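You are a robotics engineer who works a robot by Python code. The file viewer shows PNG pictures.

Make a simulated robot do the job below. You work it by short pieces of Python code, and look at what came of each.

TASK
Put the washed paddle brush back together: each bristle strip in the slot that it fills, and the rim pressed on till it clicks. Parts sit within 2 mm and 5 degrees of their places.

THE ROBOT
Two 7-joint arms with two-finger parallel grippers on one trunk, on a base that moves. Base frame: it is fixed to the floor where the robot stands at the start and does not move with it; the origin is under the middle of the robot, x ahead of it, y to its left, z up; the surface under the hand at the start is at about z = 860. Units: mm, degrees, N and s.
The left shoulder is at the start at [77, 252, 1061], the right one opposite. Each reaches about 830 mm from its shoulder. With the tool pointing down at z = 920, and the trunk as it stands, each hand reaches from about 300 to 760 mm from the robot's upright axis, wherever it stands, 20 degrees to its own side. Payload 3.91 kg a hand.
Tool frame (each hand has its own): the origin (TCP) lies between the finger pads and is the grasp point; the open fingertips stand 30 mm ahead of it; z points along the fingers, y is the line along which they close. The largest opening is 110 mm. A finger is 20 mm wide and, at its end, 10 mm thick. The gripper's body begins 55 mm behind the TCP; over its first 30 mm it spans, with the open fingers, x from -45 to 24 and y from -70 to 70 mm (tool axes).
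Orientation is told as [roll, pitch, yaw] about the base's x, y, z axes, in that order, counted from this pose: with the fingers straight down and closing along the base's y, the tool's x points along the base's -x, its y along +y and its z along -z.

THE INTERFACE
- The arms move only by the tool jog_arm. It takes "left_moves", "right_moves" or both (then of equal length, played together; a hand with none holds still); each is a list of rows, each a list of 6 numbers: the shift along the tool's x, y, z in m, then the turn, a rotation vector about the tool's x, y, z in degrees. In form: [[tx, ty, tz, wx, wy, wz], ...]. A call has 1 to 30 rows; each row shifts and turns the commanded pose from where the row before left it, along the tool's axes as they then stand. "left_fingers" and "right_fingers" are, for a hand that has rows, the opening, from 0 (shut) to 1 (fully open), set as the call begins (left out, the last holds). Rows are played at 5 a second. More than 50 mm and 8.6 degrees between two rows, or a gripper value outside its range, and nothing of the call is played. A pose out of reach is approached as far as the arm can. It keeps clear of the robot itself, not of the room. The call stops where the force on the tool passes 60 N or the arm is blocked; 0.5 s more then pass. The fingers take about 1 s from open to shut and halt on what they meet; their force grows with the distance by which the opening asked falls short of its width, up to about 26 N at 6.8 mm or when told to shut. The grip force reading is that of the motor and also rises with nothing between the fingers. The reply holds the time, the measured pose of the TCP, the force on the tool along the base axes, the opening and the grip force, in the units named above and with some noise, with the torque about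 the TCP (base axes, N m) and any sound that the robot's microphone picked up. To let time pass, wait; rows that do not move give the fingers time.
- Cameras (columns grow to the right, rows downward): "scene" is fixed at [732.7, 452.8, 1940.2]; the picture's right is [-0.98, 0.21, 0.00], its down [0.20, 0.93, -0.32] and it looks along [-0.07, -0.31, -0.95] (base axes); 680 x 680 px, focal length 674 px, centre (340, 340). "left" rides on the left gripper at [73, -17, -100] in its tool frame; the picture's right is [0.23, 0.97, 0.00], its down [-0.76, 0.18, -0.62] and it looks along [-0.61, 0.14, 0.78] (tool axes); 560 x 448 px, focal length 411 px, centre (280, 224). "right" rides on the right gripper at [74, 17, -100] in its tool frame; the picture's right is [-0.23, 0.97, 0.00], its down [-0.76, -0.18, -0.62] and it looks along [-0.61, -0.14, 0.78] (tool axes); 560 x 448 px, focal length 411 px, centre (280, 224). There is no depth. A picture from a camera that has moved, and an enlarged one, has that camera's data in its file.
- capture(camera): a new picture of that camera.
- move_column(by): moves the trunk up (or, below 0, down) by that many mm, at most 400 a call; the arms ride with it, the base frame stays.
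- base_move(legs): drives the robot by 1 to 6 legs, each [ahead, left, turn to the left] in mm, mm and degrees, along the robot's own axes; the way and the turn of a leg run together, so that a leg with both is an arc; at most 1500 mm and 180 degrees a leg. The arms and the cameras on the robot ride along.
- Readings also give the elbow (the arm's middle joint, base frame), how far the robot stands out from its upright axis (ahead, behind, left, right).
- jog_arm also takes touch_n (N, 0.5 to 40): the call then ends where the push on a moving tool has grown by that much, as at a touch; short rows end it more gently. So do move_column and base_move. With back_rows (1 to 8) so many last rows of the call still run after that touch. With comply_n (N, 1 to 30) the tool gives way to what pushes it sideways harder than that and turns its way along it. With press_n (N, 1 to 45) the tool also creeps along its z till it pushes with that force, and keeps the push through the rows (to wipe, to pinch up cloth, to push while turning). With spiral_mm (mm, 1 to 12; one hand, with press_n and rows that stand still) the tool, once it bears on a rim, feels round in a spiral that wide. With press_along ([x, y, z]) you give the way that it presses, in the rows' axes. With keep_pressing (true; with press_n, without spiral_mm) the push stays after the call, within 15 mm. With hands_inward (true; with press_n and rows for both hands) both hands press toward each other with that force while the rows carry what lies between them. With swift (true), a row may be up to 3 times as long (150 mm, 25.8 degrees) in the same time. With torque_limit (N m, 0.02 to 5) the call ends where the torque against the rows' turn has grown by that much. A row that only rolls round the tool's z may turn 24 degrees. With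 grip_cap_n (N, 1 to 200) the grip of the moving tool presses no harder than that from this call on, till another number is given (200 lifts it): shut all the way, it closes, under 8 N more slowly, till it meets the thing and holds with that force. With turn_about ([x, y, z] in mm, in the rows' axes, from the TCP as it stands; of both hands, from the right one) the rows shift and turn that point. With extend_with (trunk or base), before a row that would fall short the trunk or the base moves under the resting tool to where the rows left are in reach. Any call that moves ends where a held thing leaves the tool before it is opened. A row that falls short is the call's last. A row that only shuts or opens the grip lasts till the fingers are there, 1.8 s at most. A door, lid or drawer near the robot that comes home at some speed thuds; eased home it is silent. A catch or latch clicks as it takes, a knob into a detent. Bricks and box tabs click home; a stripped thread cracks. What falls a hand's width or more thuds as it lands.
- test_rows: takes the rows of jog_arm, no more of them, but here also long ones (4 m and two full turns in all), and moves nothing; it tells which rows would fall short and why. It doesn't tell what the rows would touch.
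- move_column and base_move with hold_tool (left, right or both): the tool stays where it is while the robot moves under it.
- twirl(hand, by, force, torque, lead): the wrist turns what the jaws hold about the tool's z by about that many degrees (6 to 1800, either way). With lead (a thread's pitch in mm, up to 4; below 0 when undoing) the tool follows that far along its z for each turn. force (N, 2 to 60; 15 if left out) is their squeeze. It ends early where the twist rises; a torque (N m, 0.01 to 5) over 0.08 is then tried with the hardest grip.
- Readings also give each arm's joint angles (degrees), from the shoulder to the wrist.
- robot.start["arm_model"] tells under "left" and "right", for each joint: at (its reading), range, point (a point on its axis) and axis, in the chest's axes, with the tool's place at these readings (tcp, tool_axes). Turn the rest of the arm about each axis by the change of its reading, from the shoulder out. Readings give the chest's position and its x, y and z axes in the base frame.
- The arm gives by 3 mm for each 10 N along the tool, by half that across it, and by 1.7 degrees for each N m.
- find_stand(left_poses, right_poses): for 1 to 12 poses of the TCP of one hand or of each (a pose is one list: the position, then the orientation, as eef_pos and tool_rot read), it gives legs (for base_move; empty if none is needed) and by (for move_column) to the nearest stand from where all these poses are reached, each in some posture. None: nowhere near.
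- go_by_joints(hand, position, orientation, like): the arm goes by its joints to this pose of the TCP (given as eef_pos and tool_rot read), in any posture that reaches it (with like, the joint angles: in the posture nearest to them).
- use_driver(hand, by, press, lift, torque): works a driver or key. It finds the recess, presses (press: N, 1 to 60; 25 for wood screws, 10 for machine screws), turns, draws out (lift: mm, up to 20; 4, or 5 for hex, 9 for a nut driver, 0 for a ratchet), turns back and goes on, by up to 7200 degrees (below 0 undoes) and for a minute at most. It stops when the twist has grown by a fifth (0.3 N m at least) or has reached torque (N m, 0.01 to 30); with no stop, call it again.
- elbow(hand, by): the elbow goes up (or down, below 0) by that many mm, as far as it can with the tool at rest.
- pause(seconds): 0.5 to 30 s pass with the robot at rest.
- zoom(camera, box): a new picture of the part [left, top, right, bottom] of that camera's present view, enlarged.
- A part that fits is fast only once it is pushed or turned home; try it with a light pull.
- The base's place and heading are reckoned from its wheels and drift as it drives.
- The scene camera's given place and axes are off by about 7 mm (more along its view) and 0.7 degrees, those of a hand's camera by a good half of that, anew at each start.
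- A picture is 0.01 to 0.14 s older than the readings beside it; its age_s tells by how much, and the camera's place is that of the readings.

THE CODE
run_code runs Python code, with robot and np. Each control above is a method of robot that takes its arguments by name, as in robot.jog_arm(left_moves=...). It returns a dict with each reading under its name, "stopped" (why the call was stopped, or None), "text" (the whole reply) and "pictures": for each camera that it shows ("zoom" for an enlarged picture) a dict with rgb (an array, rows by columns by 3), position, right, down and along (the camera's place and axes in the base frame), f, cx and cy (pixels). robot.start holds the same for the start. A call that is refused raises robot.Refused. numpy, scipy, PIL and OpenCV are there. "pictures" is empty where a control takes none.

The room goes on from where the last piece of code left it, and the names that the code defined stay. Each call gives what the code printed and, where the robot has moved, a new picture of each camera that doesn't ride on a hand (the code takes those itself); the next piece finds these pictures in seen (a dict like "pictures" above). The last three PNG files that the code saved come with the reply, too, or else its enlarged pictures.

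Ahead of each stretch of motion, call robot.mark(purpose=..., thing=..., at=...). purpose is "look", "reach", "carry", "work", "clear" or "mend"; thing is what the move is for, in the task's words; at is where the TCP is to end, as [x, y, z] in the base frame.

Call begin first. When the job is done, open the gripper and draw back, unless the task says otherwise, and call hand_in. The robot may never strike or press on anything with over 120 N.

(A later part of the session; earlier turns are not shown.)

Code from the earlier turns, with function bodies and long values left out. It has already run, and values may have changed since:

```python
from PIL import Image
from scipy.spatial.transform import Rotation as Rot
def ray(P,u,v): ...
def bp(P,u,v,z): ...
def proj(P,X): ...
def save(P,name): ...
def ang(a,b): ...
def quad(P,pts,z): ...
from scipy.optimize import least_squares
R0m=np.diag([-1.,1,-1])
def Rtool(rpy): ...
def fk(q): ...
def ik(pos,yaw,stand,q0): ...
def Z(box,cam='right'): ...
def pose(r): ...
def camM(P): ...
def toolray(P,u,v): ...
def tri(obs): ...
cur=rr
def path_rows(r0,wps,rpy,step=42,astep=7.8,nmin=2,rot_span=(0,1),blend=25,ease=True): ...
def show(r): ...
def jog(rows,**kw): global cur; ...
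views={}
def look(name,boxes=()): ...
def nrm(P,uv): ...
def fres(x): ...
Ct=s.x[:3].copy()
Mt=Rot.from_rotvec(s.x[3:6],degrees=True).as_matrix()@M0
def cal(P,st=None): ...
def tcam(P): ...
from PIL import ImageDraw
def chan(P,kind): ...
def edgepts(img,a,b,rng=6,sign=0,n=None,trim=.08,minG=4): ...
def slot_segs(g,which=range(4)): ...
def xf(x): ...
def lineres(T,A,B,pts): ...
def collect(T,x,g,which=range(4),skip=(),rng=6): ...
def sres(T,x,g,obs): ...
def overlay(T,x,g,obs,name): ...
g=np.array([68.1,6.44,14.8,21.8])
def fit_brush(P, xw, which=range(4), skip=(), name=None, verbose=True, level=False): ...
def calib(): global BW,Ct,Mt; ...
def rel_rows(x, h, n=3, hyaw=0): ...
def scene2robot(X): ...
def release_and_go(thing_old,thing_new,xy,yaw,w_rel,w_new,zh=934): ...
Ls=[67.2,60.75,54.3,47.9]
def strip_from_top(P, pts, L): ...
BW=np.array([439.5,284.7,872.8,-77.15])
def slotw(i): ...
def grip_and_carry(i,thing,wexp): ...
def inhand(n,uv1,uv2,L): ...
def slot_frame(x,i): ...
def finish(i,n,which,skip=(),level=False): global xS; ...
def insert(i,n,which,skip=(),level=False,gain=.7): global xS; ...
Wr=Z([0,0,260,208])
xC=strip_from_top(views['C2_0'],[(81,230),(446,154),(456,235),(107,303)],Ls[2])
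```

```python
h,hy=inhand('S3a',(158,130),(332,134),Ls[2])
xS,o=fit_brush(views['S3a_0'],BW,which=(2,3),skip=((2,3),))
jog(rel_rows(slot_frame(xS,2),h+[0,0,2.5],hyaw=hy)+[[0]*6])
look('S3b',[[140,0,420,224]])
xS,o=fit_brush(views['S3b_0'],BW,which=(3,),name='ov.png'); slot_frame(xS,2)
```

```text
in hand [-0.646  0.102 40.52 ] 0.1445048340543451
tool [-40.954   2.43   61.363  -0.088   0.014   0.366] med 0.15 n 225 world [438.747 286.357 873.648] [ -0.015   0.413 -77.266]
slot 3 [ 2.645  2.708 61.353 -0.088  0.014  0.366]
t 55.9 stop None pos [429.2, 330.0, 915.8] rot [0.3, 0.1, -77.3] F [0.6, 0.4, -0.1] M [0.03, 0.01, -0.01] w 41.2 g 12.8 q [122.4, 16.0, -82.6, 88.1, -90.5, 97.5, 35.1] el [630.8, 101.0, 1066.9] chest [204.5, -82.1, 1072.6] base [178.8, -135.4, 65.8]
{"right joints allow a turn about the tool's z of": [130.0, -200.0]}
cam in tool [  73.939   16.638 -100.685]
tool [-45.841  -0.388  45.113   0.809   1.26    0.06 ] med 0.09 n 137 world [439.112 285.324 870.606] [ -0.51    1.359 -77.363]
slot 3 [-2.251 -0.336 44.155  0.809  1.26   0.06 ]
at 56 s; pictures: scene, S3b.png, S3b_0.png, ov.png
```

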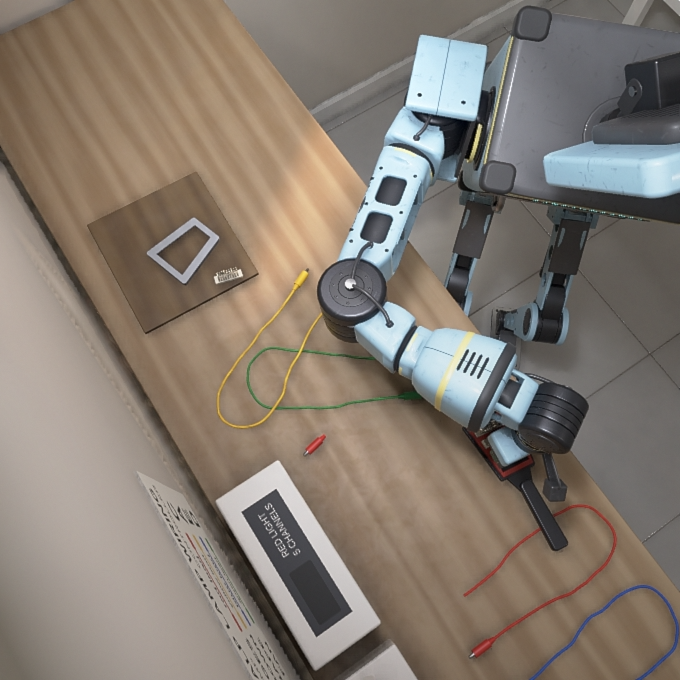

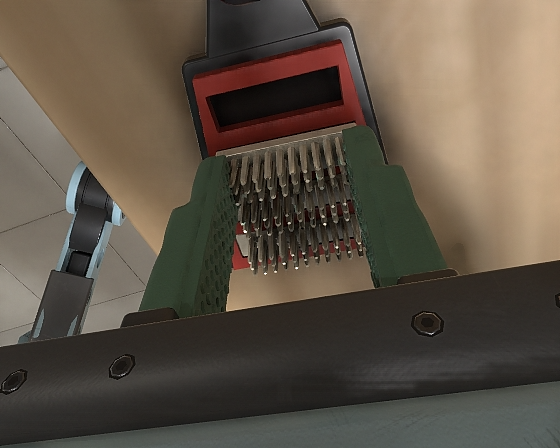

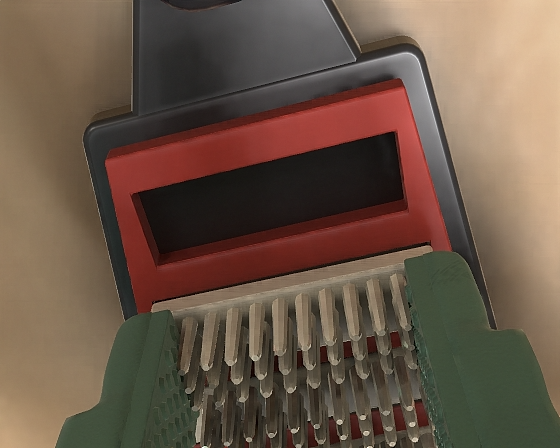

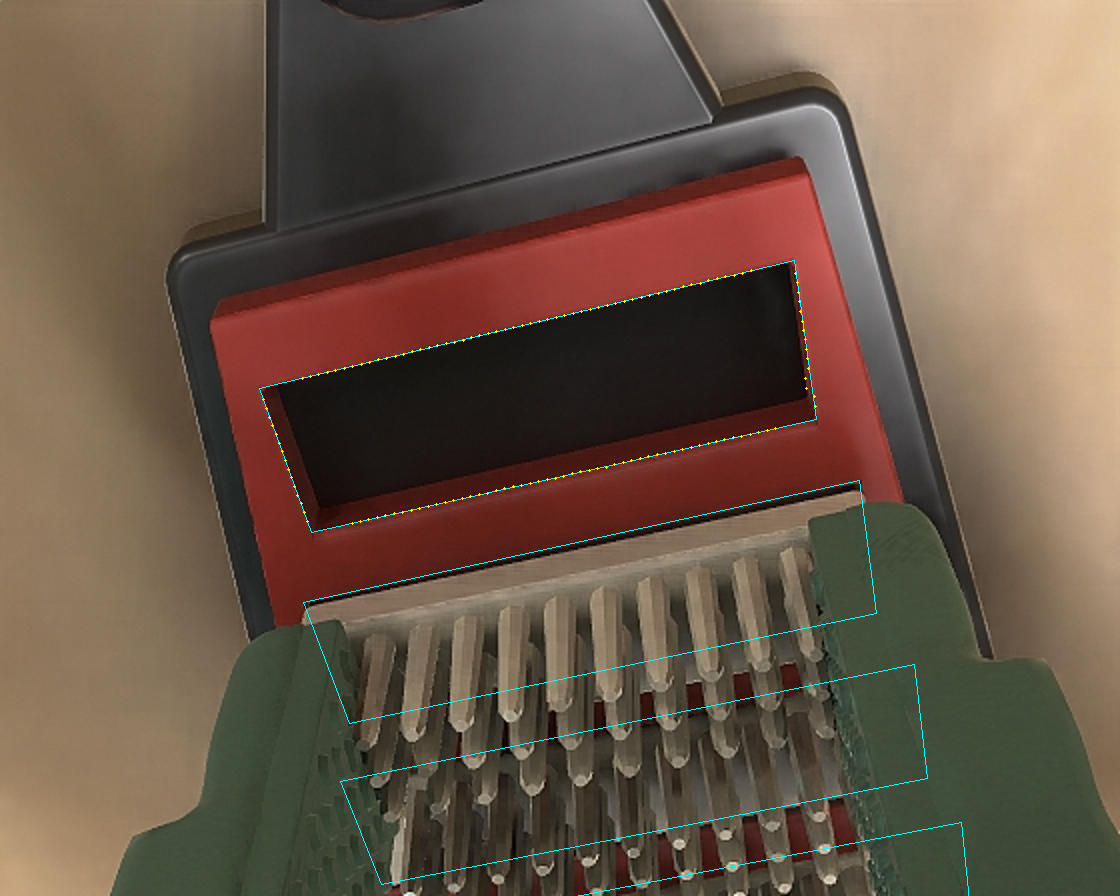

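```python
go=np.array([-13.9,79.3,40.7,26.9])  # red outline: x wide end, x narrow end, half widths
def slot_segs(g,which=range(4)):
    L1,dL,w,pitch=g; segs=[]
    for i in range(4):
        L=L1-dL*i; x=pitch*i; c=[(x-w/2,-L/2),(x+w/2,-L/2),(x+w/2,L/2),(x-w/2,L/2)]
        for k in range(4): segs.append((i,k,np.r_[c[k],0],np.r_[c[(k+1)%4],0]))
    hw=lambda x:go[2]+(go[3]-go[2])*(x-go[0])/(go[1]-go[0])
    for i,(xa,xb) in ((4,(12,34)),(5,(34,56)),(6,(56,go[1]))):
        segs.append((i,0,np.array([xa,-hw(xa),0]),np.array([xb,-hw(xb),0]))); segs.append((i,2,np.array([xb,hw(xb),0]),np.array([xa,hw(xa),0])))
    segs.append((7,1,np.array([go[1],-go[3],go_h]),np.array([go[1],go[3],go_h])))
    return segs
go_h=6.
def collect(T,x,g,which=range(4),skip=(),rng=6):
    img=np.clip(chan(T,'red'),0,None); img=img**1.6/np.percentile(img,97)**.6; t,R=xf(x); obs=[]
    for j,(i,k,A,B) in enumerate(slot_segs(g)):
        if i not in which or (i,k) in skip: continue
        a,b=proj(T,R@A+t),proj(T,R@B+t); c=proj(T,R@np.array([g[3]*min(i,3),0,0])+t)
        d=b-a; sg=-np.sign((c-a)@np.array([-d[1],d[0]]))*(1 if i<4 else -1)
        pts=edgepts(img,a,b,rng=rng,sign=sg,minG=3)
        if len(pts)>=3: obs.append((j,pts))
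    return obs
def fit_brush(P,xw,which=range(4),skip=(),name=None,verbose=True,level=True):
    T=tcam(P); p,R=pose(P['st']); x=np.r_[R.T@(np.array(xw[:3])-p),Rot.from_matrix(R.T@Rtool([0.1,0.33,xw[3]])).as_rotvec(degrees=True)]
    tl=x[3:5].copy()
    for rng in (14,6,3):
        o=collect(T,x,g,which,skip,rng); s=least_squares(lambda v:np.r_[sres(T,v,g,o),np.tile((v[3:5]-tl)*(2 if level else .05),30)],x,loss='soft_l1',f_scale=.3); x=s.x
    if name: overlay(T,x,g,o,name)
    if verbose: print('tool',x,'med',np.median(np.abs(s.fun)).round(2),'n',len(s.fun),'world',p+R@x[:3],Rot.from_matrix(R@xf(x)[1]@R0m).as_euler('xyz',degrees=True))
    return x,o
BW=np.array([439.3,285.4,872.8,-77.2])
for n,wh,sk,ow in (('S1a_0',(0,1,2),(),(4,5)),('S2a_0',(2,3),(),(5,6)),('S2d_0',(2,3),(),(5,6)),('S3a_0',(2,3),((2,3),),(6,7))):
    x,o=fit_brush(views[n],BW,which=wh,skip=sk); T=tcam(views[n]); t,Rr=xf(x)
    Q=dict(T); M=Rr.T@Mt; Q.update(position=Rr.T@(Ct-t),right=M[:,0],down=M[:,1],along=M[:,2]); S=slot_segs(g)
    for j,pts in collect(T,x,g,ow,(),6):
        X=np.array([bp(Q,*q,S[j][2][2]) for q in pts])
        if S[j][0]<7: print('  ',S[j][:2],np.median(np.abs(X[:,1])-(go[2]+(go[3]-go[2])*(X[:,0]-go[0])/(go[1]-go[0]))).round(2))
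        else: print('   end',np.median(X[:,0]))
    for j,pts in o:
        if S[j][0]==3: X=np.array([bp(Q,*q,0) for q in pts]); print('   slot4',S[j][1],np.median(X[:,1-S[j][1]%2]).round(2),S[j][2][1-S[j][1]%2])
```

```text
tool [-0.357 -0.77  70.609 -0.046  0.584  0.651] med 0.18 n 508 world [439.321 285.214 873.594] [  0.046   0.284 -77.15 ]
   (4, 0) -0.26
   (4, 2) -0.32
   (5, 0) -0.27
   (5, 2) -0.31
tool [-22.56   -1.192  58.72    0.099   0.201   0.012] med 0.11 n 327 world [439.251 285.389 873.637] [  0.101   0.301 -77.111]
   (5, 0) -0.25
   (5, 2) -0.26
   (6, 0) -0.28
   (6, 2) -0.31
   slot4 0 -24.39 -24.389999999999997
   slot4 1 72.77 72.80000000000001
   slot4 2 24.4 24.389999999999997
   slot4 3 58.01 58.00000000000001
tool [-20.978   0.211  32.696   0.      0.102   0.038] med 0.12 n 372 world [439.319 285.623 873.231] [  0.1     0.303 -77.138]
   (5, 0) -0.24
   (5, 2) -0.27
   (6, 0) -0.27
   (6, 2) -0.28
   slot4 0 -24.4 -24.389999999999997
   slot4 1 72.78 72.80000000000001
   slot4 2 24.4 24.389999999999997
   slot4 3 58.03 58.00000000000001
tool [-40.881   2.467  61.155  -0.193  -0.062   0.331] med 0.08 n 284 world [438.767 286.435 873.857] [  0.09    0.338 -77.231]
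   (6, 0) -0.24
   (6, 2) -0.28
   end 78.47693362354386
   slot4 0 -24.39 -24.389999999999997
   slot4 1 72.78 72.80000000000001
   slot4 2 24.41 24.389999999999997
   slot4 3 58.03 58.00000000000001
at 56 s; pictures: none, as the robot has not moved
```

```python
go=np.array([-13.1,78.5,40.31,26.75])
xS,o=fit_brush(views['S3b_0'],BW,which=(3,6,7),name='ov.png'); y=slot_frame(xS,2); e=y[:3]-h; print(e,y[5]-hy)
```

```text
tool [-45.848  -0.115  43.801   0.226   0.219  -0.183] med 0.25 n 302 world [439.374 285.373 871.919] [  0.075   0.318 -77.116]
slot 3 [-2.249 -0.254 43.634  0.226  0.219 -0.183]
[-1.602 -0.356  3.115] -0.3276991348507517
at 56 s; pictures: ov.png
```

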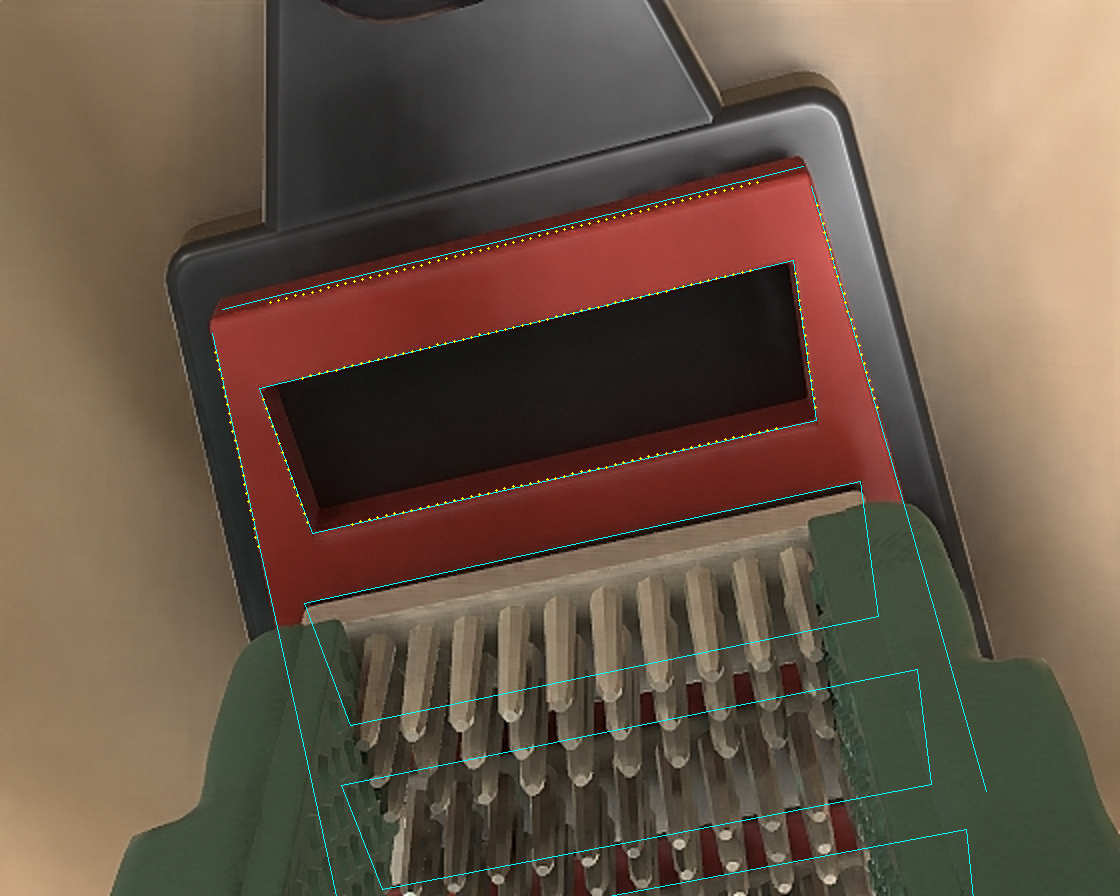

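```python
go=np.array([-13.4,78.8,40.35,26.7]); go_h=0.
xS,o=fit_brush(views['S3b_0'],BW,which=(3,6,7)); y=slot_frame(xS,2); e=y[:3]-h; print(e,y[5]-hy)
def nudge(i,n,which,skip=()):
    global xS
    y=slot_frame(xS,i); e=y[:3]-h; dz=max(0,min(2,e[2]-1.5))
    jog([[float(e[0]*.9/1000),float(e[1]*.9/1000),float(dz/1000),0,0,float(y[5]-hy)],[0]*6])
    look(n+'c',[[140,0,420,224]]); xS,o=fit_brush(views[n+'c_0'],BW,which=which,skip=skip)
    y=slot_frame(xS,i); e=y[:3]-h; print('err',e,y[5]-hy); return e
e=nudge(2,'S3',(3,6,7))
if max(abs(e[:2]))<0.85: insert(2,'S3',(3,6,7),level=True)
```

```text
tool [-45.662   0.007  43.576   0.195   0.233  -0.27 ] med 0.2 n 276 world [439.452 285.582 872.145] [  0.106   0.332 -77.029]
slot 3 [-2.062 -0.198 43.399  0.195  0.233 -0.27 ]
[-1.416 -0.299  2.879] -0.41437425382732274
slot 3 [-2.062 -0.198 43.399  0.195  0.233 -0.27 ]
t 56.4 stop None pos [430.2, 329.4, 916.4] rot [0.2, 0.3, -76.8] F [1.4, 0.2, 0.1] M [0.0, 0.0, 0.02] w 41.2 g 12.9 q [122.3, 16.3, -82.6, 88.5, -90.5, 97.4, 34.8] el [636.8, 103.8, 1065.8] chest [204.5, -82.2, 1072.6] base [178.8, -135.4, 65.8]
{"right joints allow a turn about the tool's z of": [130.0, -200.0]}
cam in tool [ 73.743  17.003 -97.656]
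tool [-44.351  -0.55   42.34    0.085   0.006   0.12 ] med 0.23 n 294 world [439.885 286.345 873.827] [  0.115   0.306 -76.92 ]
slot 3 [-0.751 -0.459 42.335  0.085  0.006  0.12 ]
err [-0.105 -0.56   1.816] -0.024591108136374218
slot 3 [-0.751 -0.459 42.335  0.085  0.006  0.12 ]
t 58.7 stop stopped in row 8 (right hand): the force on the tool changed by as much as was asked; the commanded pose now lies on the row's line, as far along as the tool got pos [429.8, 329.5, 906.6] rot [0.2, 0.3, -76.8] F [0.2, 0.4, 0.3] M [-0.01, 0.01, -0.03] w 41.2 g 12.6 q [122.7, 16.5, -84.2, 88.7, -90.2, 95.9, 34.8] el [636.5, 99.9, 1068.9] chest [204.4, -82.4, 1072.0] base [178.8, -135.4, 65.8]
{"right joints allow a turn about the tool's z of": [130.0, -200.0], 'stopped in row 8 (right hand)': "the force on the tool changed by as much as was asked; the commanded pose now lies on the row's line, as far along as the tool got"}
cam in tool [  73.693   17.716 -100.154]
tool [-43.815   0.085  34.31    0.087   0.011  -0.088] med 0.21 n 302 world [439.963 287.065 872.062] [  0.113   0.31  -76.712]
slot 3 [-0.215  0.017 34.302  0.087  0.011 -0.088]
at 59 s; pictures: scene, S3c_0.png, S3d.png, S3d_0.png
```

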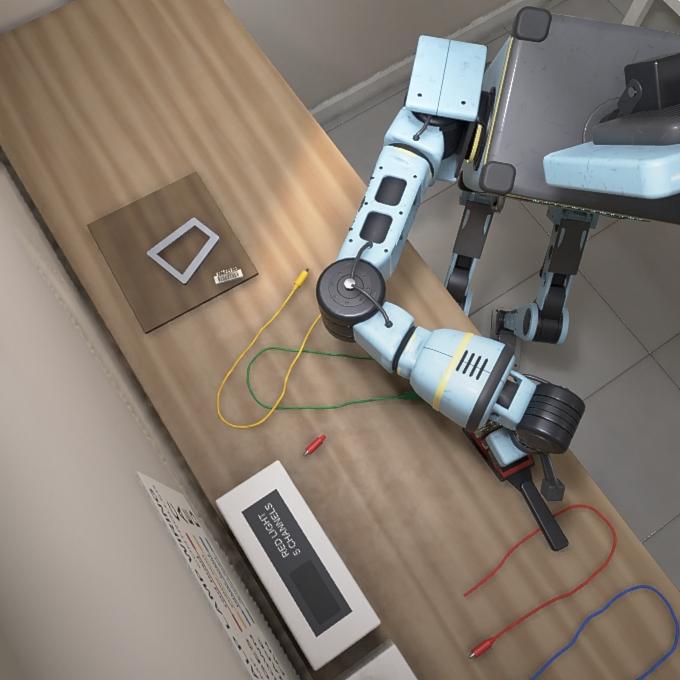

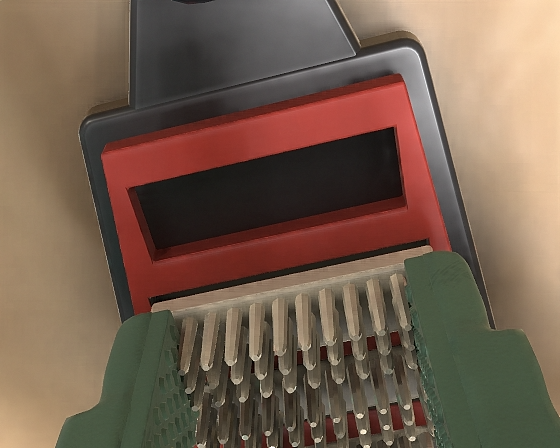

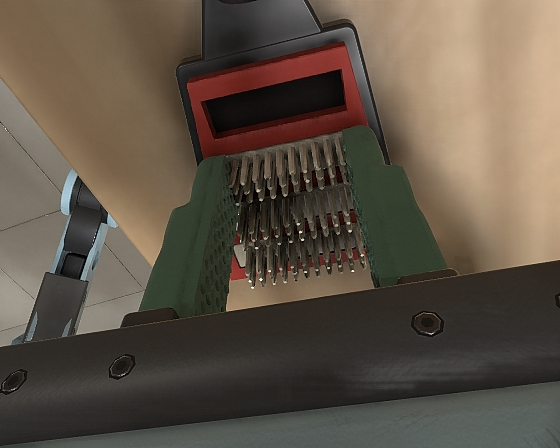

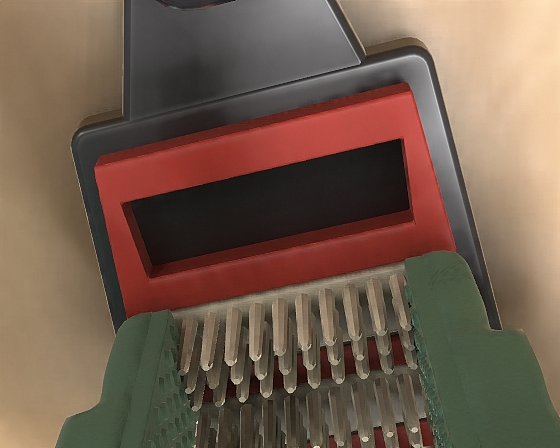

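```python
release_and_go('third bristle strip','shortest bristle strip',scene2robot([818.8,-54.5]),-85.6,52,52)
look('D1',[[170,40,390,216]])
save(Z([452,397,544,489],'scene'),'sc.png')
```

```text
t 59.2 stop None pos [429.7, 329.5, 906.6] rot [0.2, 0.2, -76.8] F [-0.3, 1.1, 0.0] M [0.0, -0.01, 0.0] w 52.4 g 0.1 q [122.7, 16.5, -84.2, 88.7, -90.2, 95.9, 34.8] el [636.5, 99.9, 1068.9] chest [204.4, -82.4, 1072.0] base [178.8, -135.4, 65.8]
{'left_mean force': [-0.27, 0.39, -0.26], 'right_mean force': [0.56, -0.12, -0.16], "right joints allow a turn about the tool's z of": [130.0, -200.0]}
17 every row is in reach
t 63.0 stop None pos [812.5, -68.3, 932.4] rot [0.1, 0.2, -85.5] F [0.0, -0.2, 0.4] M [0.03, 0.03, 0.01] w 52.4 g 0.1 q [121.4, 104.9, -78.2, 116.4, -84.9, 99.4, -16.8] el [716.3, -358.0, 1068.5] chest [204.4, -82.4, 1071.8] base [178.8, -135.4, 65.8]
{"right joints allow a turn about the tool's z of": [190.0, -150.0]}
cam in tool [ 75.703  16.436 -99.108]
at 63 s; pictures: scene, D1.png, D1_0.png, sc.png
```

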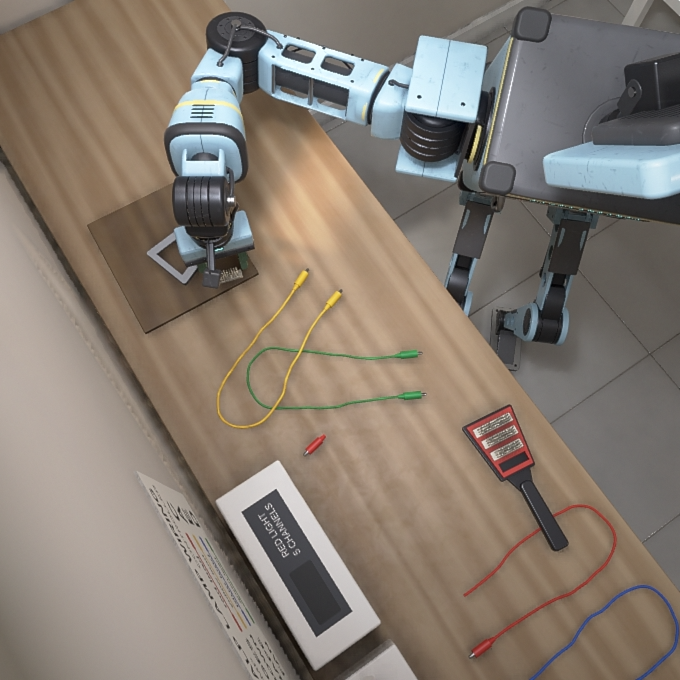

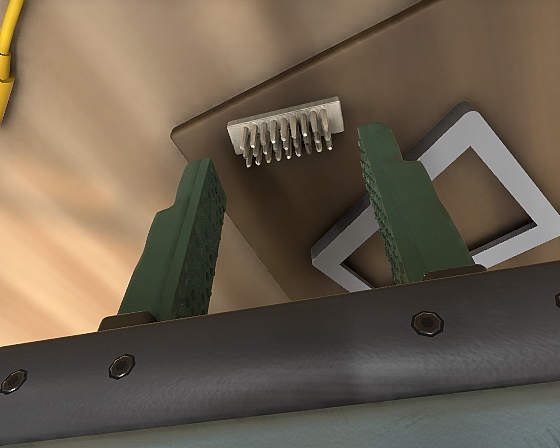

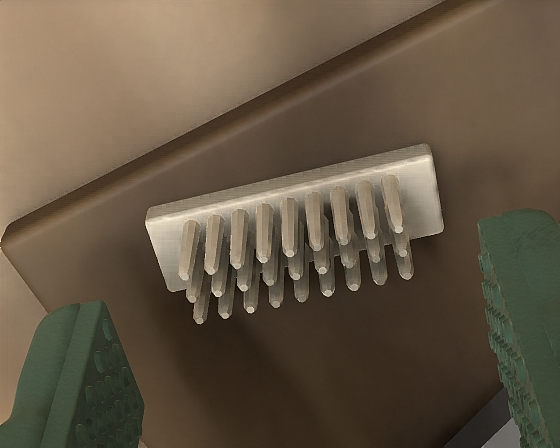

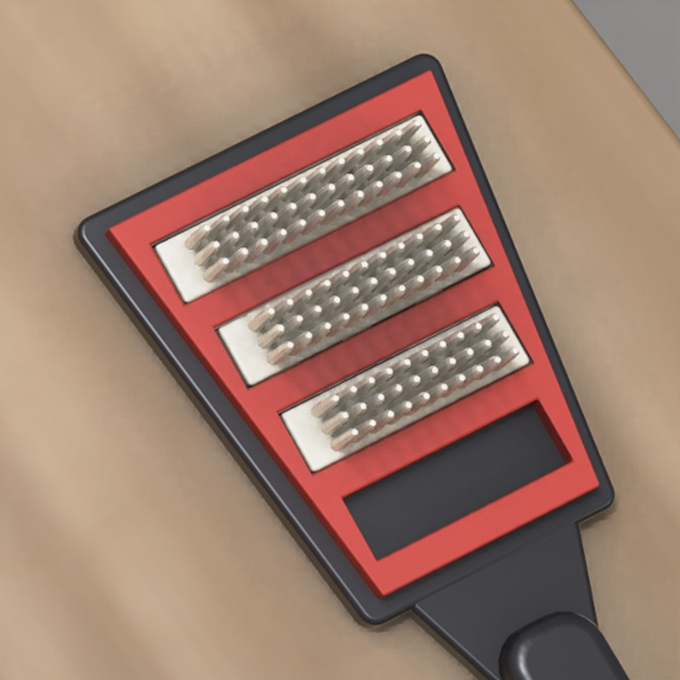

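```python
Wr=Z([300,90,560,298]); Wr['st']=cur; views['D1_rim']=Wr
xD=strip_from_top(views['D1_0'],[(144,221),(433,155),(445,232),(168,293)],Ls[3])
assert abs(xD[0])<6 and abs(xD[1])<6 and 55<xD[2]<64
jog(rel_rows(xD,[0,0,33.2])+[[0]*6])
look('D2',[[180,70,400,246]]); save(Wr,'rimD.png')
```

```text
strip [ 1.107 -0.27  57.761  0.1   -0.2   -0.406] res 0.9 world [812.229 -67.009 874.643]
t 64.3 stop None pos [810.8, -67.0, 908.1] rot [0.2, 0.2, -85.2] F [0.4, -0.7, 0.5] M [-0.03, -0.02, 0.0] w 52.4 g 0.0 q [119.2, 105.4, -80.8, 117.2, -86.5, 94.9, -17.1] el [716.6, -362.3, 1069.0] chest [204.4, -82.3, 1071.8] base [178.8, -135.4, 65.8]
{"right joints allow a turn about the tool's z of": [190.0, -150.0]}
cam in tool [ 74.431  18.009 -99.779]
at 64 s; pictures: scene, D2.png, D2_0.png, rimD.png
```

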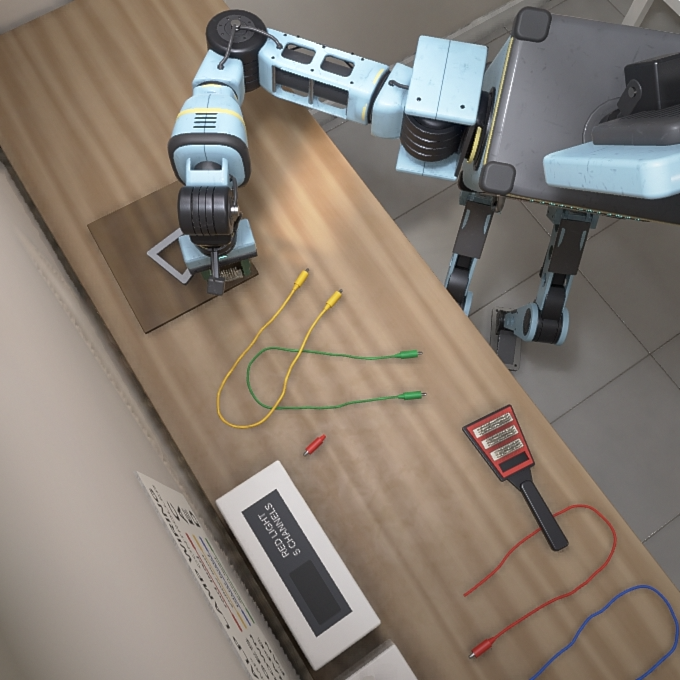

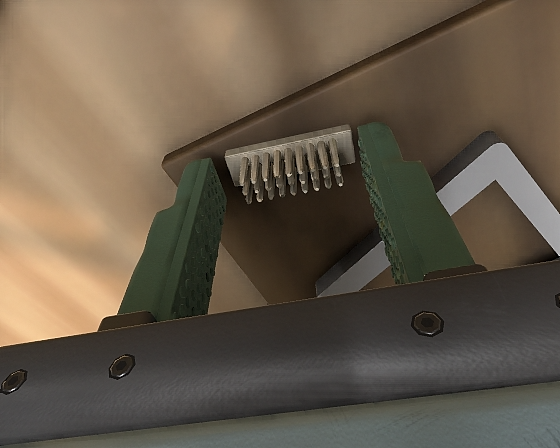

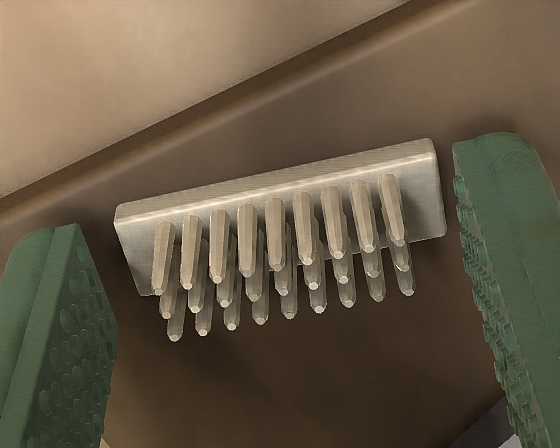

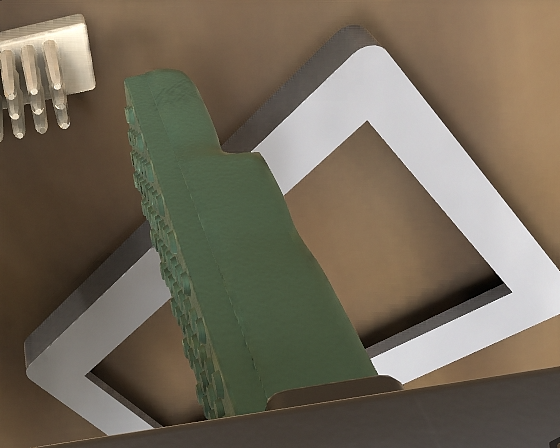

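```python
xD=strip_from_top(views['D2_0'],[(112,222),(437,152),(448,234),(138,297)],Ls[3])
BW=np.array([439.6,286.2,872.8,-77.1])
grip_and_carry(3,'shortest bristle strip',35.3)
look('S4a',[[150,0,410,208],[190,130,284,205],[300,100,394,175]])
xS,o=fit_brush(views['S4a_0'],BW,which=(3,6,7),skip=((3,3),))
```

```text
strip [ 0.036  0.91  33.769  0.2   -0.2   -0.115] res 0.6 world [811.811 -66.761 874.335]
t 65.5 stop None pos [810.9, -66.9, 908.2] rot [0.2, 0.3, -85.0] F [-0.3, 0.3, -0.4] M [-0.02, -0.01, -0.02] w 35.2 g 10.5 q [119.2, 105.4, -80.8, 117.2, -86.5, 94.9, -17.1] el [716.6, -362.3, 1069.0] chest [204.4, -82.3, 1071.8] base [178.8, -135.4, 65.8]
{'left_mean force': [0.01, -0.01, 0.13], 'right_mean force': [0.05, -0.23, 0.25], "right joints allow a turn about the tool's z of": [190.0, -150.0]}
17 every row is in reach
t 69.5 stop None pos [429.2, 352.8, 932.8] rot [-0.3, 0.0, -77.2] F [-0.7, -0.9, -0.1] M [0.0, -0.05, -0.02] w 35.2 g 10.4 q [123.6, 12.7, -81.8, 80.5, -89.7, 98.4, 30.9] el [617.9, 113.8, 1075.7] chest [204.1, -83.1, 1073.5] base [178.8, -135.4, 65.8]
{"right joints allow a turn about the tool's z of": [140.0, -200.0]}
cam in tool [ 74.564  17.042 -98.091]
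tool [-66.     -3.696  58.466  -0.403   0.315  -0.325] med 0.15 n 198 world [439.919 287.553 874.354] [  0.104   0.315 -76.876]
at 70 s; pictures: scene, S4a_0.png, S4a_1.png, S4a_2.png
```

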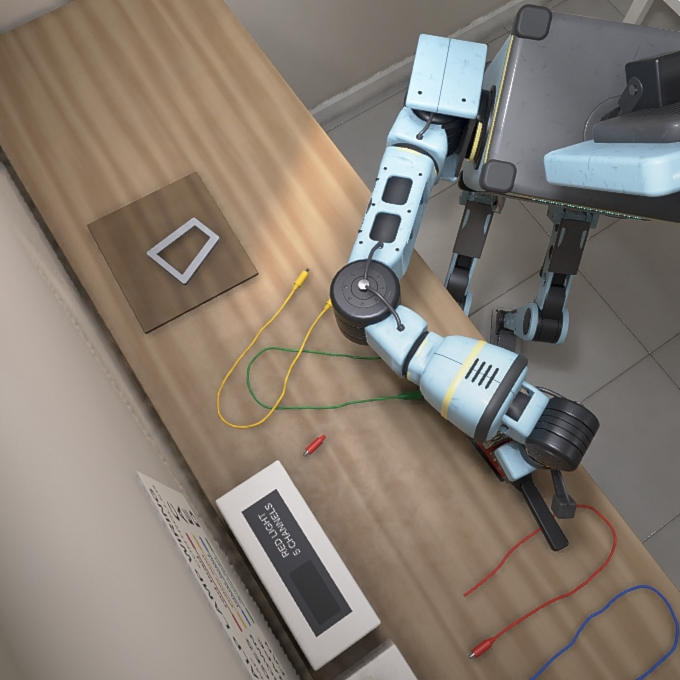

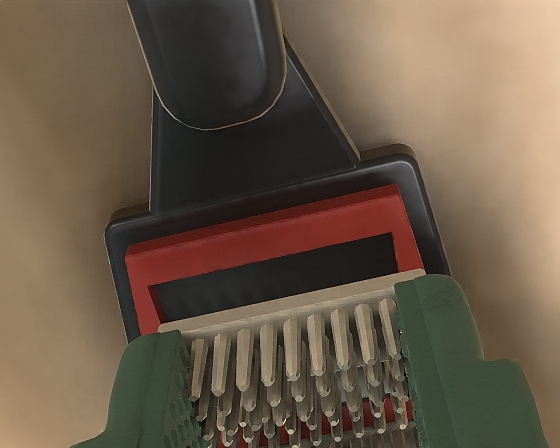

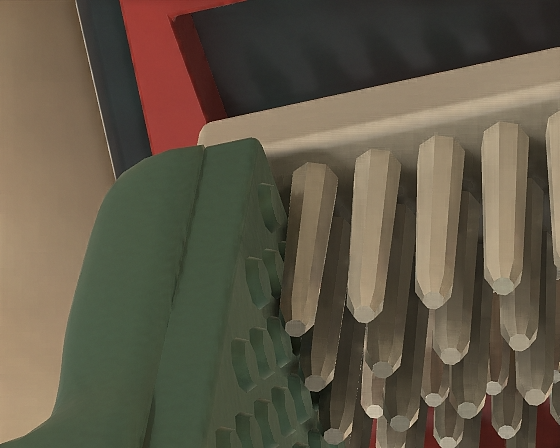

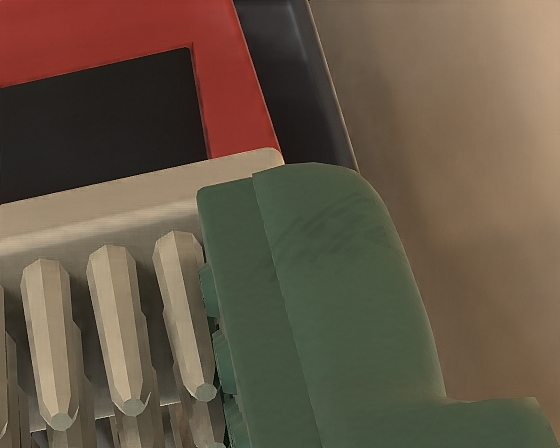

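```python
h,hy=inhand('S4a',(202,124),(278,145),Ls[3])
jog(rel_rows(slot_frame(xS,3),h+[0,0,2.5],hyaw=hy)+[[0]*6])
look('S4b',[[160,30,400,222]])
xS,o=fit_brush(views['S4b_0'],BW,which=(3,6,7),skip=((3,3),(3,0),(3,2)),name='ov.png'); y=slot_frame(xS,3); print(y[:3]-h,y[5]-hy)
```

```text
in hand [-0.59  -0.079 40.203] -0.15893618685367983
slot 4 [-0.602 -4.068 58.108 -0.403  0.315 -0.325]
t 70.4 stop None pos [423.0, 351.8, 918.3] rot [0.0, 0.4, -77.1] F [-0.3, -0.5, 0.3] M [-0.04, -0.04, 0.01] w 35.2 g 10.3 q [122.4, 12.9, -82.6, 82.0, -90.9, 97.1, 32.0] el [620.4, 113.9, 1069.7] chest [204.0, -83.1, 1073.5] base [178.8, -135.4, 65.8]
{"right joints allow a turn about the tool's z of": [140.0, -200.0]}
cam in tool [ 73.86   18.295 -99.687]
tool [-65.111   1.134  43.936  -0.11   -0.1    -0.337] med 0.3 n 199 world [438.572 288.886 873.91 ] [  0.112   0.3   -76.763]
slot 4 [ 0.288  0.749 44.05  -0.11  -0.1   -0.337]
[0.878 0.828 3.847] -0.17834657507429758
at 70 s; pictures: scene, S4b.png, S4b_0.png, ov.png
```

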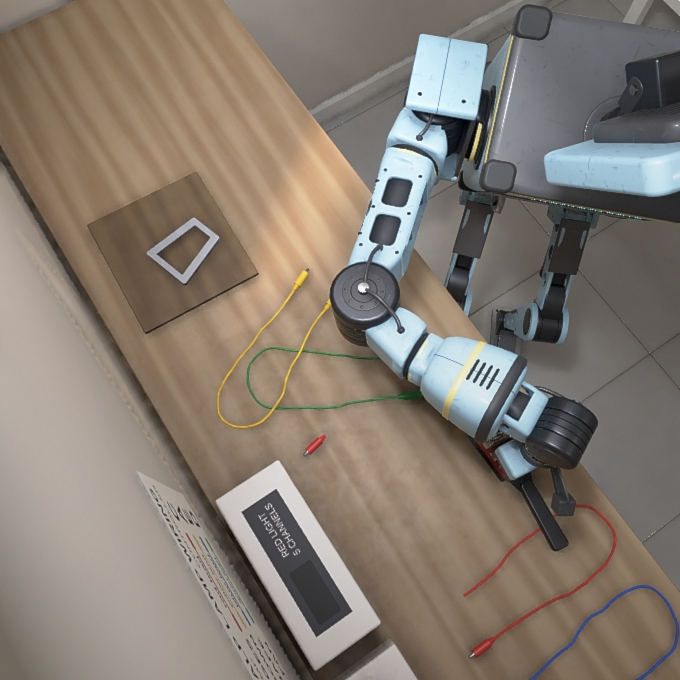

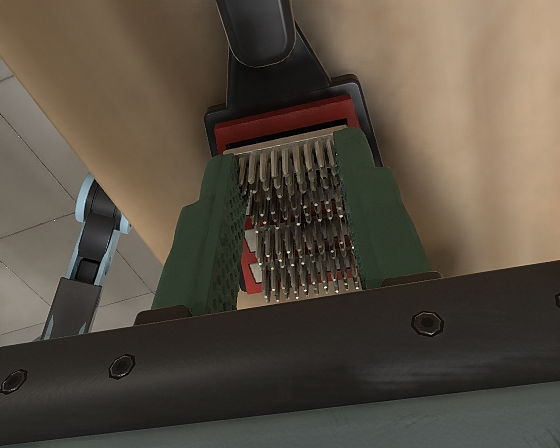

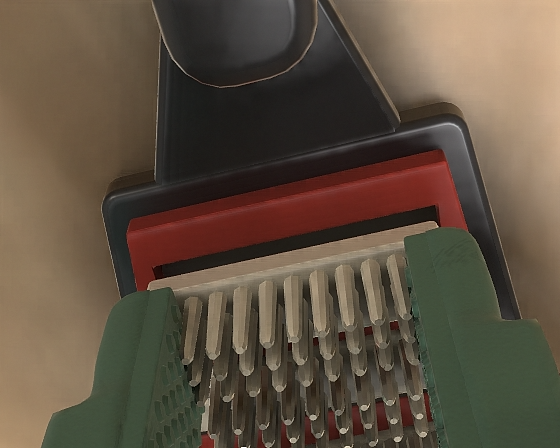

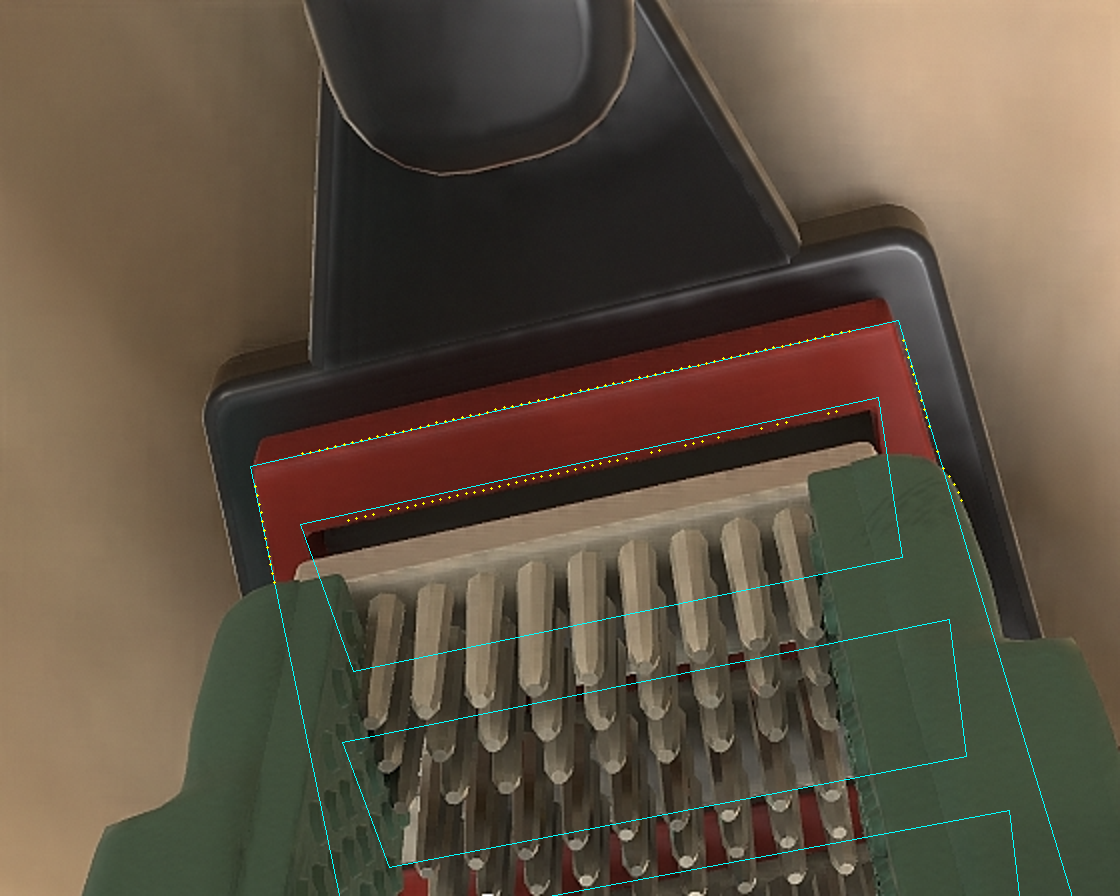

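```python
sk4=((3,3),(3,0),(3,2))
xS,o=fit_brush(views['S4b_0'],BW,which=(3,6),skip=sk4,name='ov.png'); y=slot_frame(xS,3); print(y[:3]-h,y[5]-hy)
def bcam(P,x):
    t,Rr=xf(x); Q=dict(P); M=Rr.T@Mt; Q.update(position=Rr.T@(Ct-t),right=M[:,0],down=M[:,1],along=M[:,2]); return Q
Q=bcam(views['S4b_0'],xS); print(bp(Q,152,266,0),bp(Q,438,204.5,0),bp(Q,280,198,0),bp(Q,280,185,6))
```

```text
tool [-66.098   0.869  44.255  -0.1    -0.071  -0.258] med 0.01 n 144 world [438.534 287.867 873.585] [  0.102   0.329 -76.842]
slot 4 [-0.699  0.574 44.335 -0.1   -0.071 -0.258]
[-0.109  0.653  4.133] -0.09915537907170097
[ 72.911 -24.214   0.   ] [72.722 24.217  0.   ] [79.716 -0.36   0.   ] [79.348 -0.46   6.   ]
at 70 s; pictures: ov.png
```

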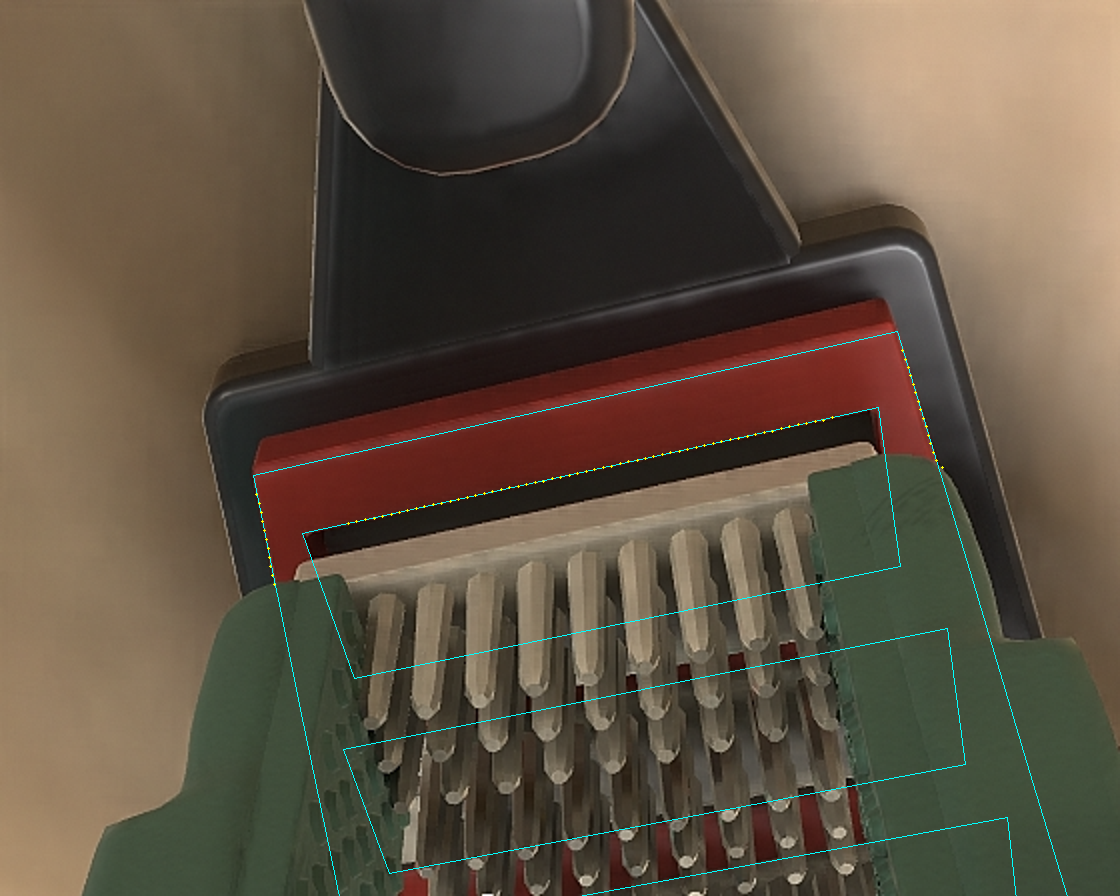

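```python
go=np.array([-14.2,79.6,40.47,26.58]); h=h+[0.15,0,-0.2]
BW=np.array([439.3,287.3,873,-76.85])
insert(3,'S4',(6,7),level=True,gain=.85)
```

```text
slot 4 [-0.699  0.574 44.335 -0.1   -0.071 -0.258]
t 73.3 stop stopped in row 10 (right hand): the force on the tool changed by as much as was asked; the commanded pose now lies on the row's line, as far along as the tool got pos [424.0, 351.3, 906.5] rot [0.1, 0.4, -77.1] F [0.6, -1.0, -0.4] M [-0.02, -0.02, 0.01] w 35.2 g 10.1 q [121.4, 12.9, -83.1, 82.0, -91.8, 96.2, 31.9] el [615.9, 110.8, 1061.1] chest [204.0, -83.1, 1073.5] base [178.8, -135.4, 65.8]
{"right joints allow a turn about the tool's z of": [140.0, -200.0], 'stopped in row 10 (right hand)': "the force on the tool changed by as much as was asked; the commanded pose now lies on the row's line, as far along as the tool got"}
cam in tool [ 74.495  17.486 -99.652]
tool [-63.671   1.307  29.733  -0.003  -0.07   -0.091] med 0.02 n 141 world [439.492 289.743 876.326] [  0.104   0.33  -77.009]
slot 4 [ 1.729  1.202 29.812 -0.003 -0.07  -0.091]
at 73 s; pictures: scene, S4d.png, S4d_0.png
```

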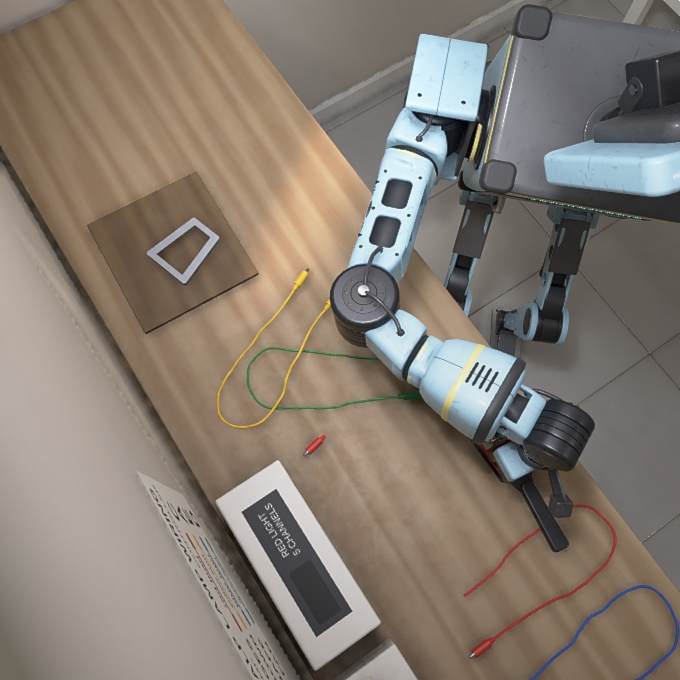

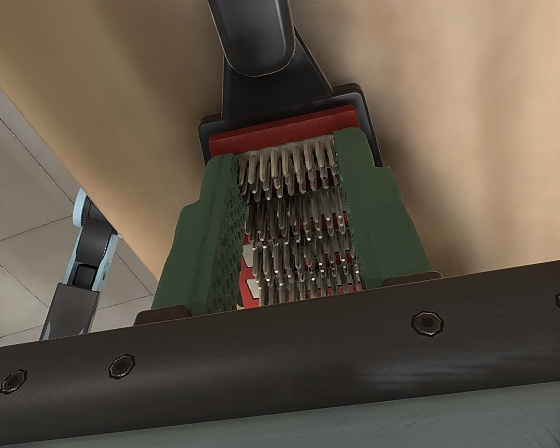

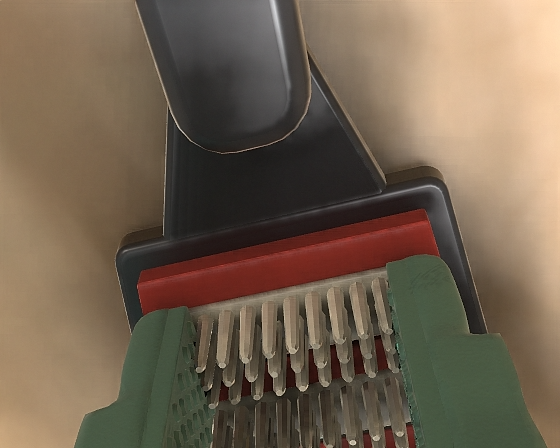

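```python
# rim frame: x toward narrow end, y across, z down, origin centre of top face; gr=[half length out, half width out at centre, slope, half length in, half width in]
def rim_segs(gr):
    S=[]
    for i,(hl,hw) in enumerate(((gr[0],gr[1]),(gr[3],gr[4]))):
        c=[(-hl,-(hw+gr[2]*hl)),(hl,-(hw-gr[2]*hl)),(hl,hw-gr[2]*hl),(-hl,hw+gr[2]*hl)]
        for k in range(4): S.append((i,k,np.r_[c[k],0],np.r_[c[(k+1)%4],0]))
    return S
def rcollect(T,x,gr,rng,skip=()):
    im=np.asarray(T['rgb']).astype(float); img=im[...,2]; img=img**2/255; t,R=xf(x); obs=[]
    for j,(i,k,A,B) in enumerate(rim_segs(gr)):
        if (i,k) in skip: continue
        a,b=proj(T,R@A+t),proj(T,R@B+t); c=proj(T,t); d=b-a; nn=np.array([-d[1],d[0]])/np.linalg.norm(d); sg=np.sign((c-a)@nn)*(1 if i==0 else -1)
        pts=edgepts(img,a,b,rng=rng,sign=sg,minG=8)
        if len(pts):
            q=np.clip(np.round(pts+nn*sg*3).astype(int),0,[im.shape[1]-1,im.shape[0]-1]); col=im[q[:,1],q[:,0]]; pts=pts[(col[:,2]>0.96*col[:,0])&(col[:,2]>0.96*col[:,1])]
        if len(pts)>=3: obs.append((j,pts))
    return obs
def rres(T,x,gr,obs):
    t,R=xf(x); S=rim_segs(gr); return np.concatenate([lineres(T,R@S[j][2]+t,R@S[j][3]+t,pts) for j,pts in obs])
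def roverlay(T,x,gr,obs,name):
    im=Image.fromarray(np.asarray(T['rgb']).astype(np.uint8)).resize((T['rgb'].shape[1]*2,T['rgb'].shape[0]*2)); d=ImageDraw.Draw(im); t,R=xf(x)
    for i,k,A,B in rim_segs(gr): d.line([tuple(2*proj(T,R@A+t)),tuple(2*proj(T,R@B+t))],fill=(0,255,255))
    for j,pts in obs:
        for q in pts: d.ellipse([2*q[0]-1,2*q[1]-1,2*q[0]+1,2*q[1]+1],fill=(255,0,0))
    im.save(name)
wx=lambda v:np.r_[v[:3],Rot.from_matrix(Rtool([0,0,v[3]])).as_rotvec(degrees=True)]
gr=np.array([51.8,39.2,0.1477,42.0,24.9])
zr2=Z([138,205,230,297],'scene')
v=np.array([881,-121.8,874,37.6])
for rng in (14,6,3):
    o=rcollect(zr2,wx(v),gr,rng); s=least_squares(lambda u:rres(zr2,wx([u[0],u[1],874,u[2]]),u[3:],o),np.r_[v[0],v[1],v[3],gr],loss='soft_l1',f_scale=.3); v=np.array([s.x[0],s.x[1],874,s.x[2]]); gr=s.x[3:]
print('scene',v,gr,np.median(abs(s.fun)))
RW=np.r_[scene2robot(v),876,v[3]-.6]
Vs=[cal(views[n]) for n in ('C1_rim','D1_rim','B3_1','C2')]
es=np.zeros((4,3))
for rng in (16,8,3):
    os_=[rcollect(W,wx(RW+np.r_[e,0]),gr,rng) for W,e in zip(Vs,es)]
    def f(u):
        E=u[9:].reshape(-1,3); return np.concatenate([rres(W,wx(u[:4]+np.r_[e,0]),u[4:9],o) for W,o,e in zip(Vs,os_,E)]+[E.ravel()*.3])
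    s=least_squares(f,np.r_[RW,gr,es.ravel()],loss='soft_l1',f_scale=.5); RW=s.x[:4]; gr=s.x[4:9]; es=s.x[9:].reshape(-1,3)
print('hand',RW,gr,np.median(abs(s.fun))); print(es)
roverlay(Vs[1],wx(RW+np.r_[es[1],0]),gr,os_[1],'ov.png')
t,Rr=xf(wx(RW+np.r_[es[1],0]))
for hh in (6,7,8,9): print(hh,Rr.T@(bp(Vs[1],290,81,t[2]-hh)-t),Rr.T@(bp(Vs[1],440,315,t[2]-hh)-t))
for hh in (1,2,3,4): print(hh,Rr.T@(bp(Vs[1],440,315,t[2]-hh)-t))
```

```text
scene [ 882.34  -125.201  874.      37.899] [52.319 39.078  0.148 42.349 25.54 ] 0.09731353694103875
Traceback (most recent call last):
  File "code46", line 41, in <module>
    s=least_squares(f,np.r_[RW,gr,es.ravel()],loss='soft_l1',f_scale=.5); RW=s.x[:4]; gr=s.x[4:9]; es=s.x[9:].reshape(-1,3)
  File "code46", line 40, in f
    E=u[9:].reshape(-1,3); return np.concatenate([rres(W,wx(u[:4]+np.r_[e,0]),u[4:9],o) for W,o,e in zip(Vs,os_,E)]+[E.ravel()*.3])
                                                  ~~~~^^^^^^^^^^^^^^^^^^^^^^^^^^^^^^^^^
  File "code46", line 20, in rres
    t,R=xf(x); S=rim_segs(gr); return np.concatenate([lineres(T,R@S[j][2]+t,R@S[j][3]+t,pts) for j,pts in obs])
                                      ~~~~~~~~~~~~~~^^^^^^^^^^^^^^^^^^^^^^^^^^^^^^^^^^^^^^^^^^^^^^^^^^^^^^^^^^^
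ValueError: need at least one array to concatenate
at 73 s; pictures: 199_zoom.png
```

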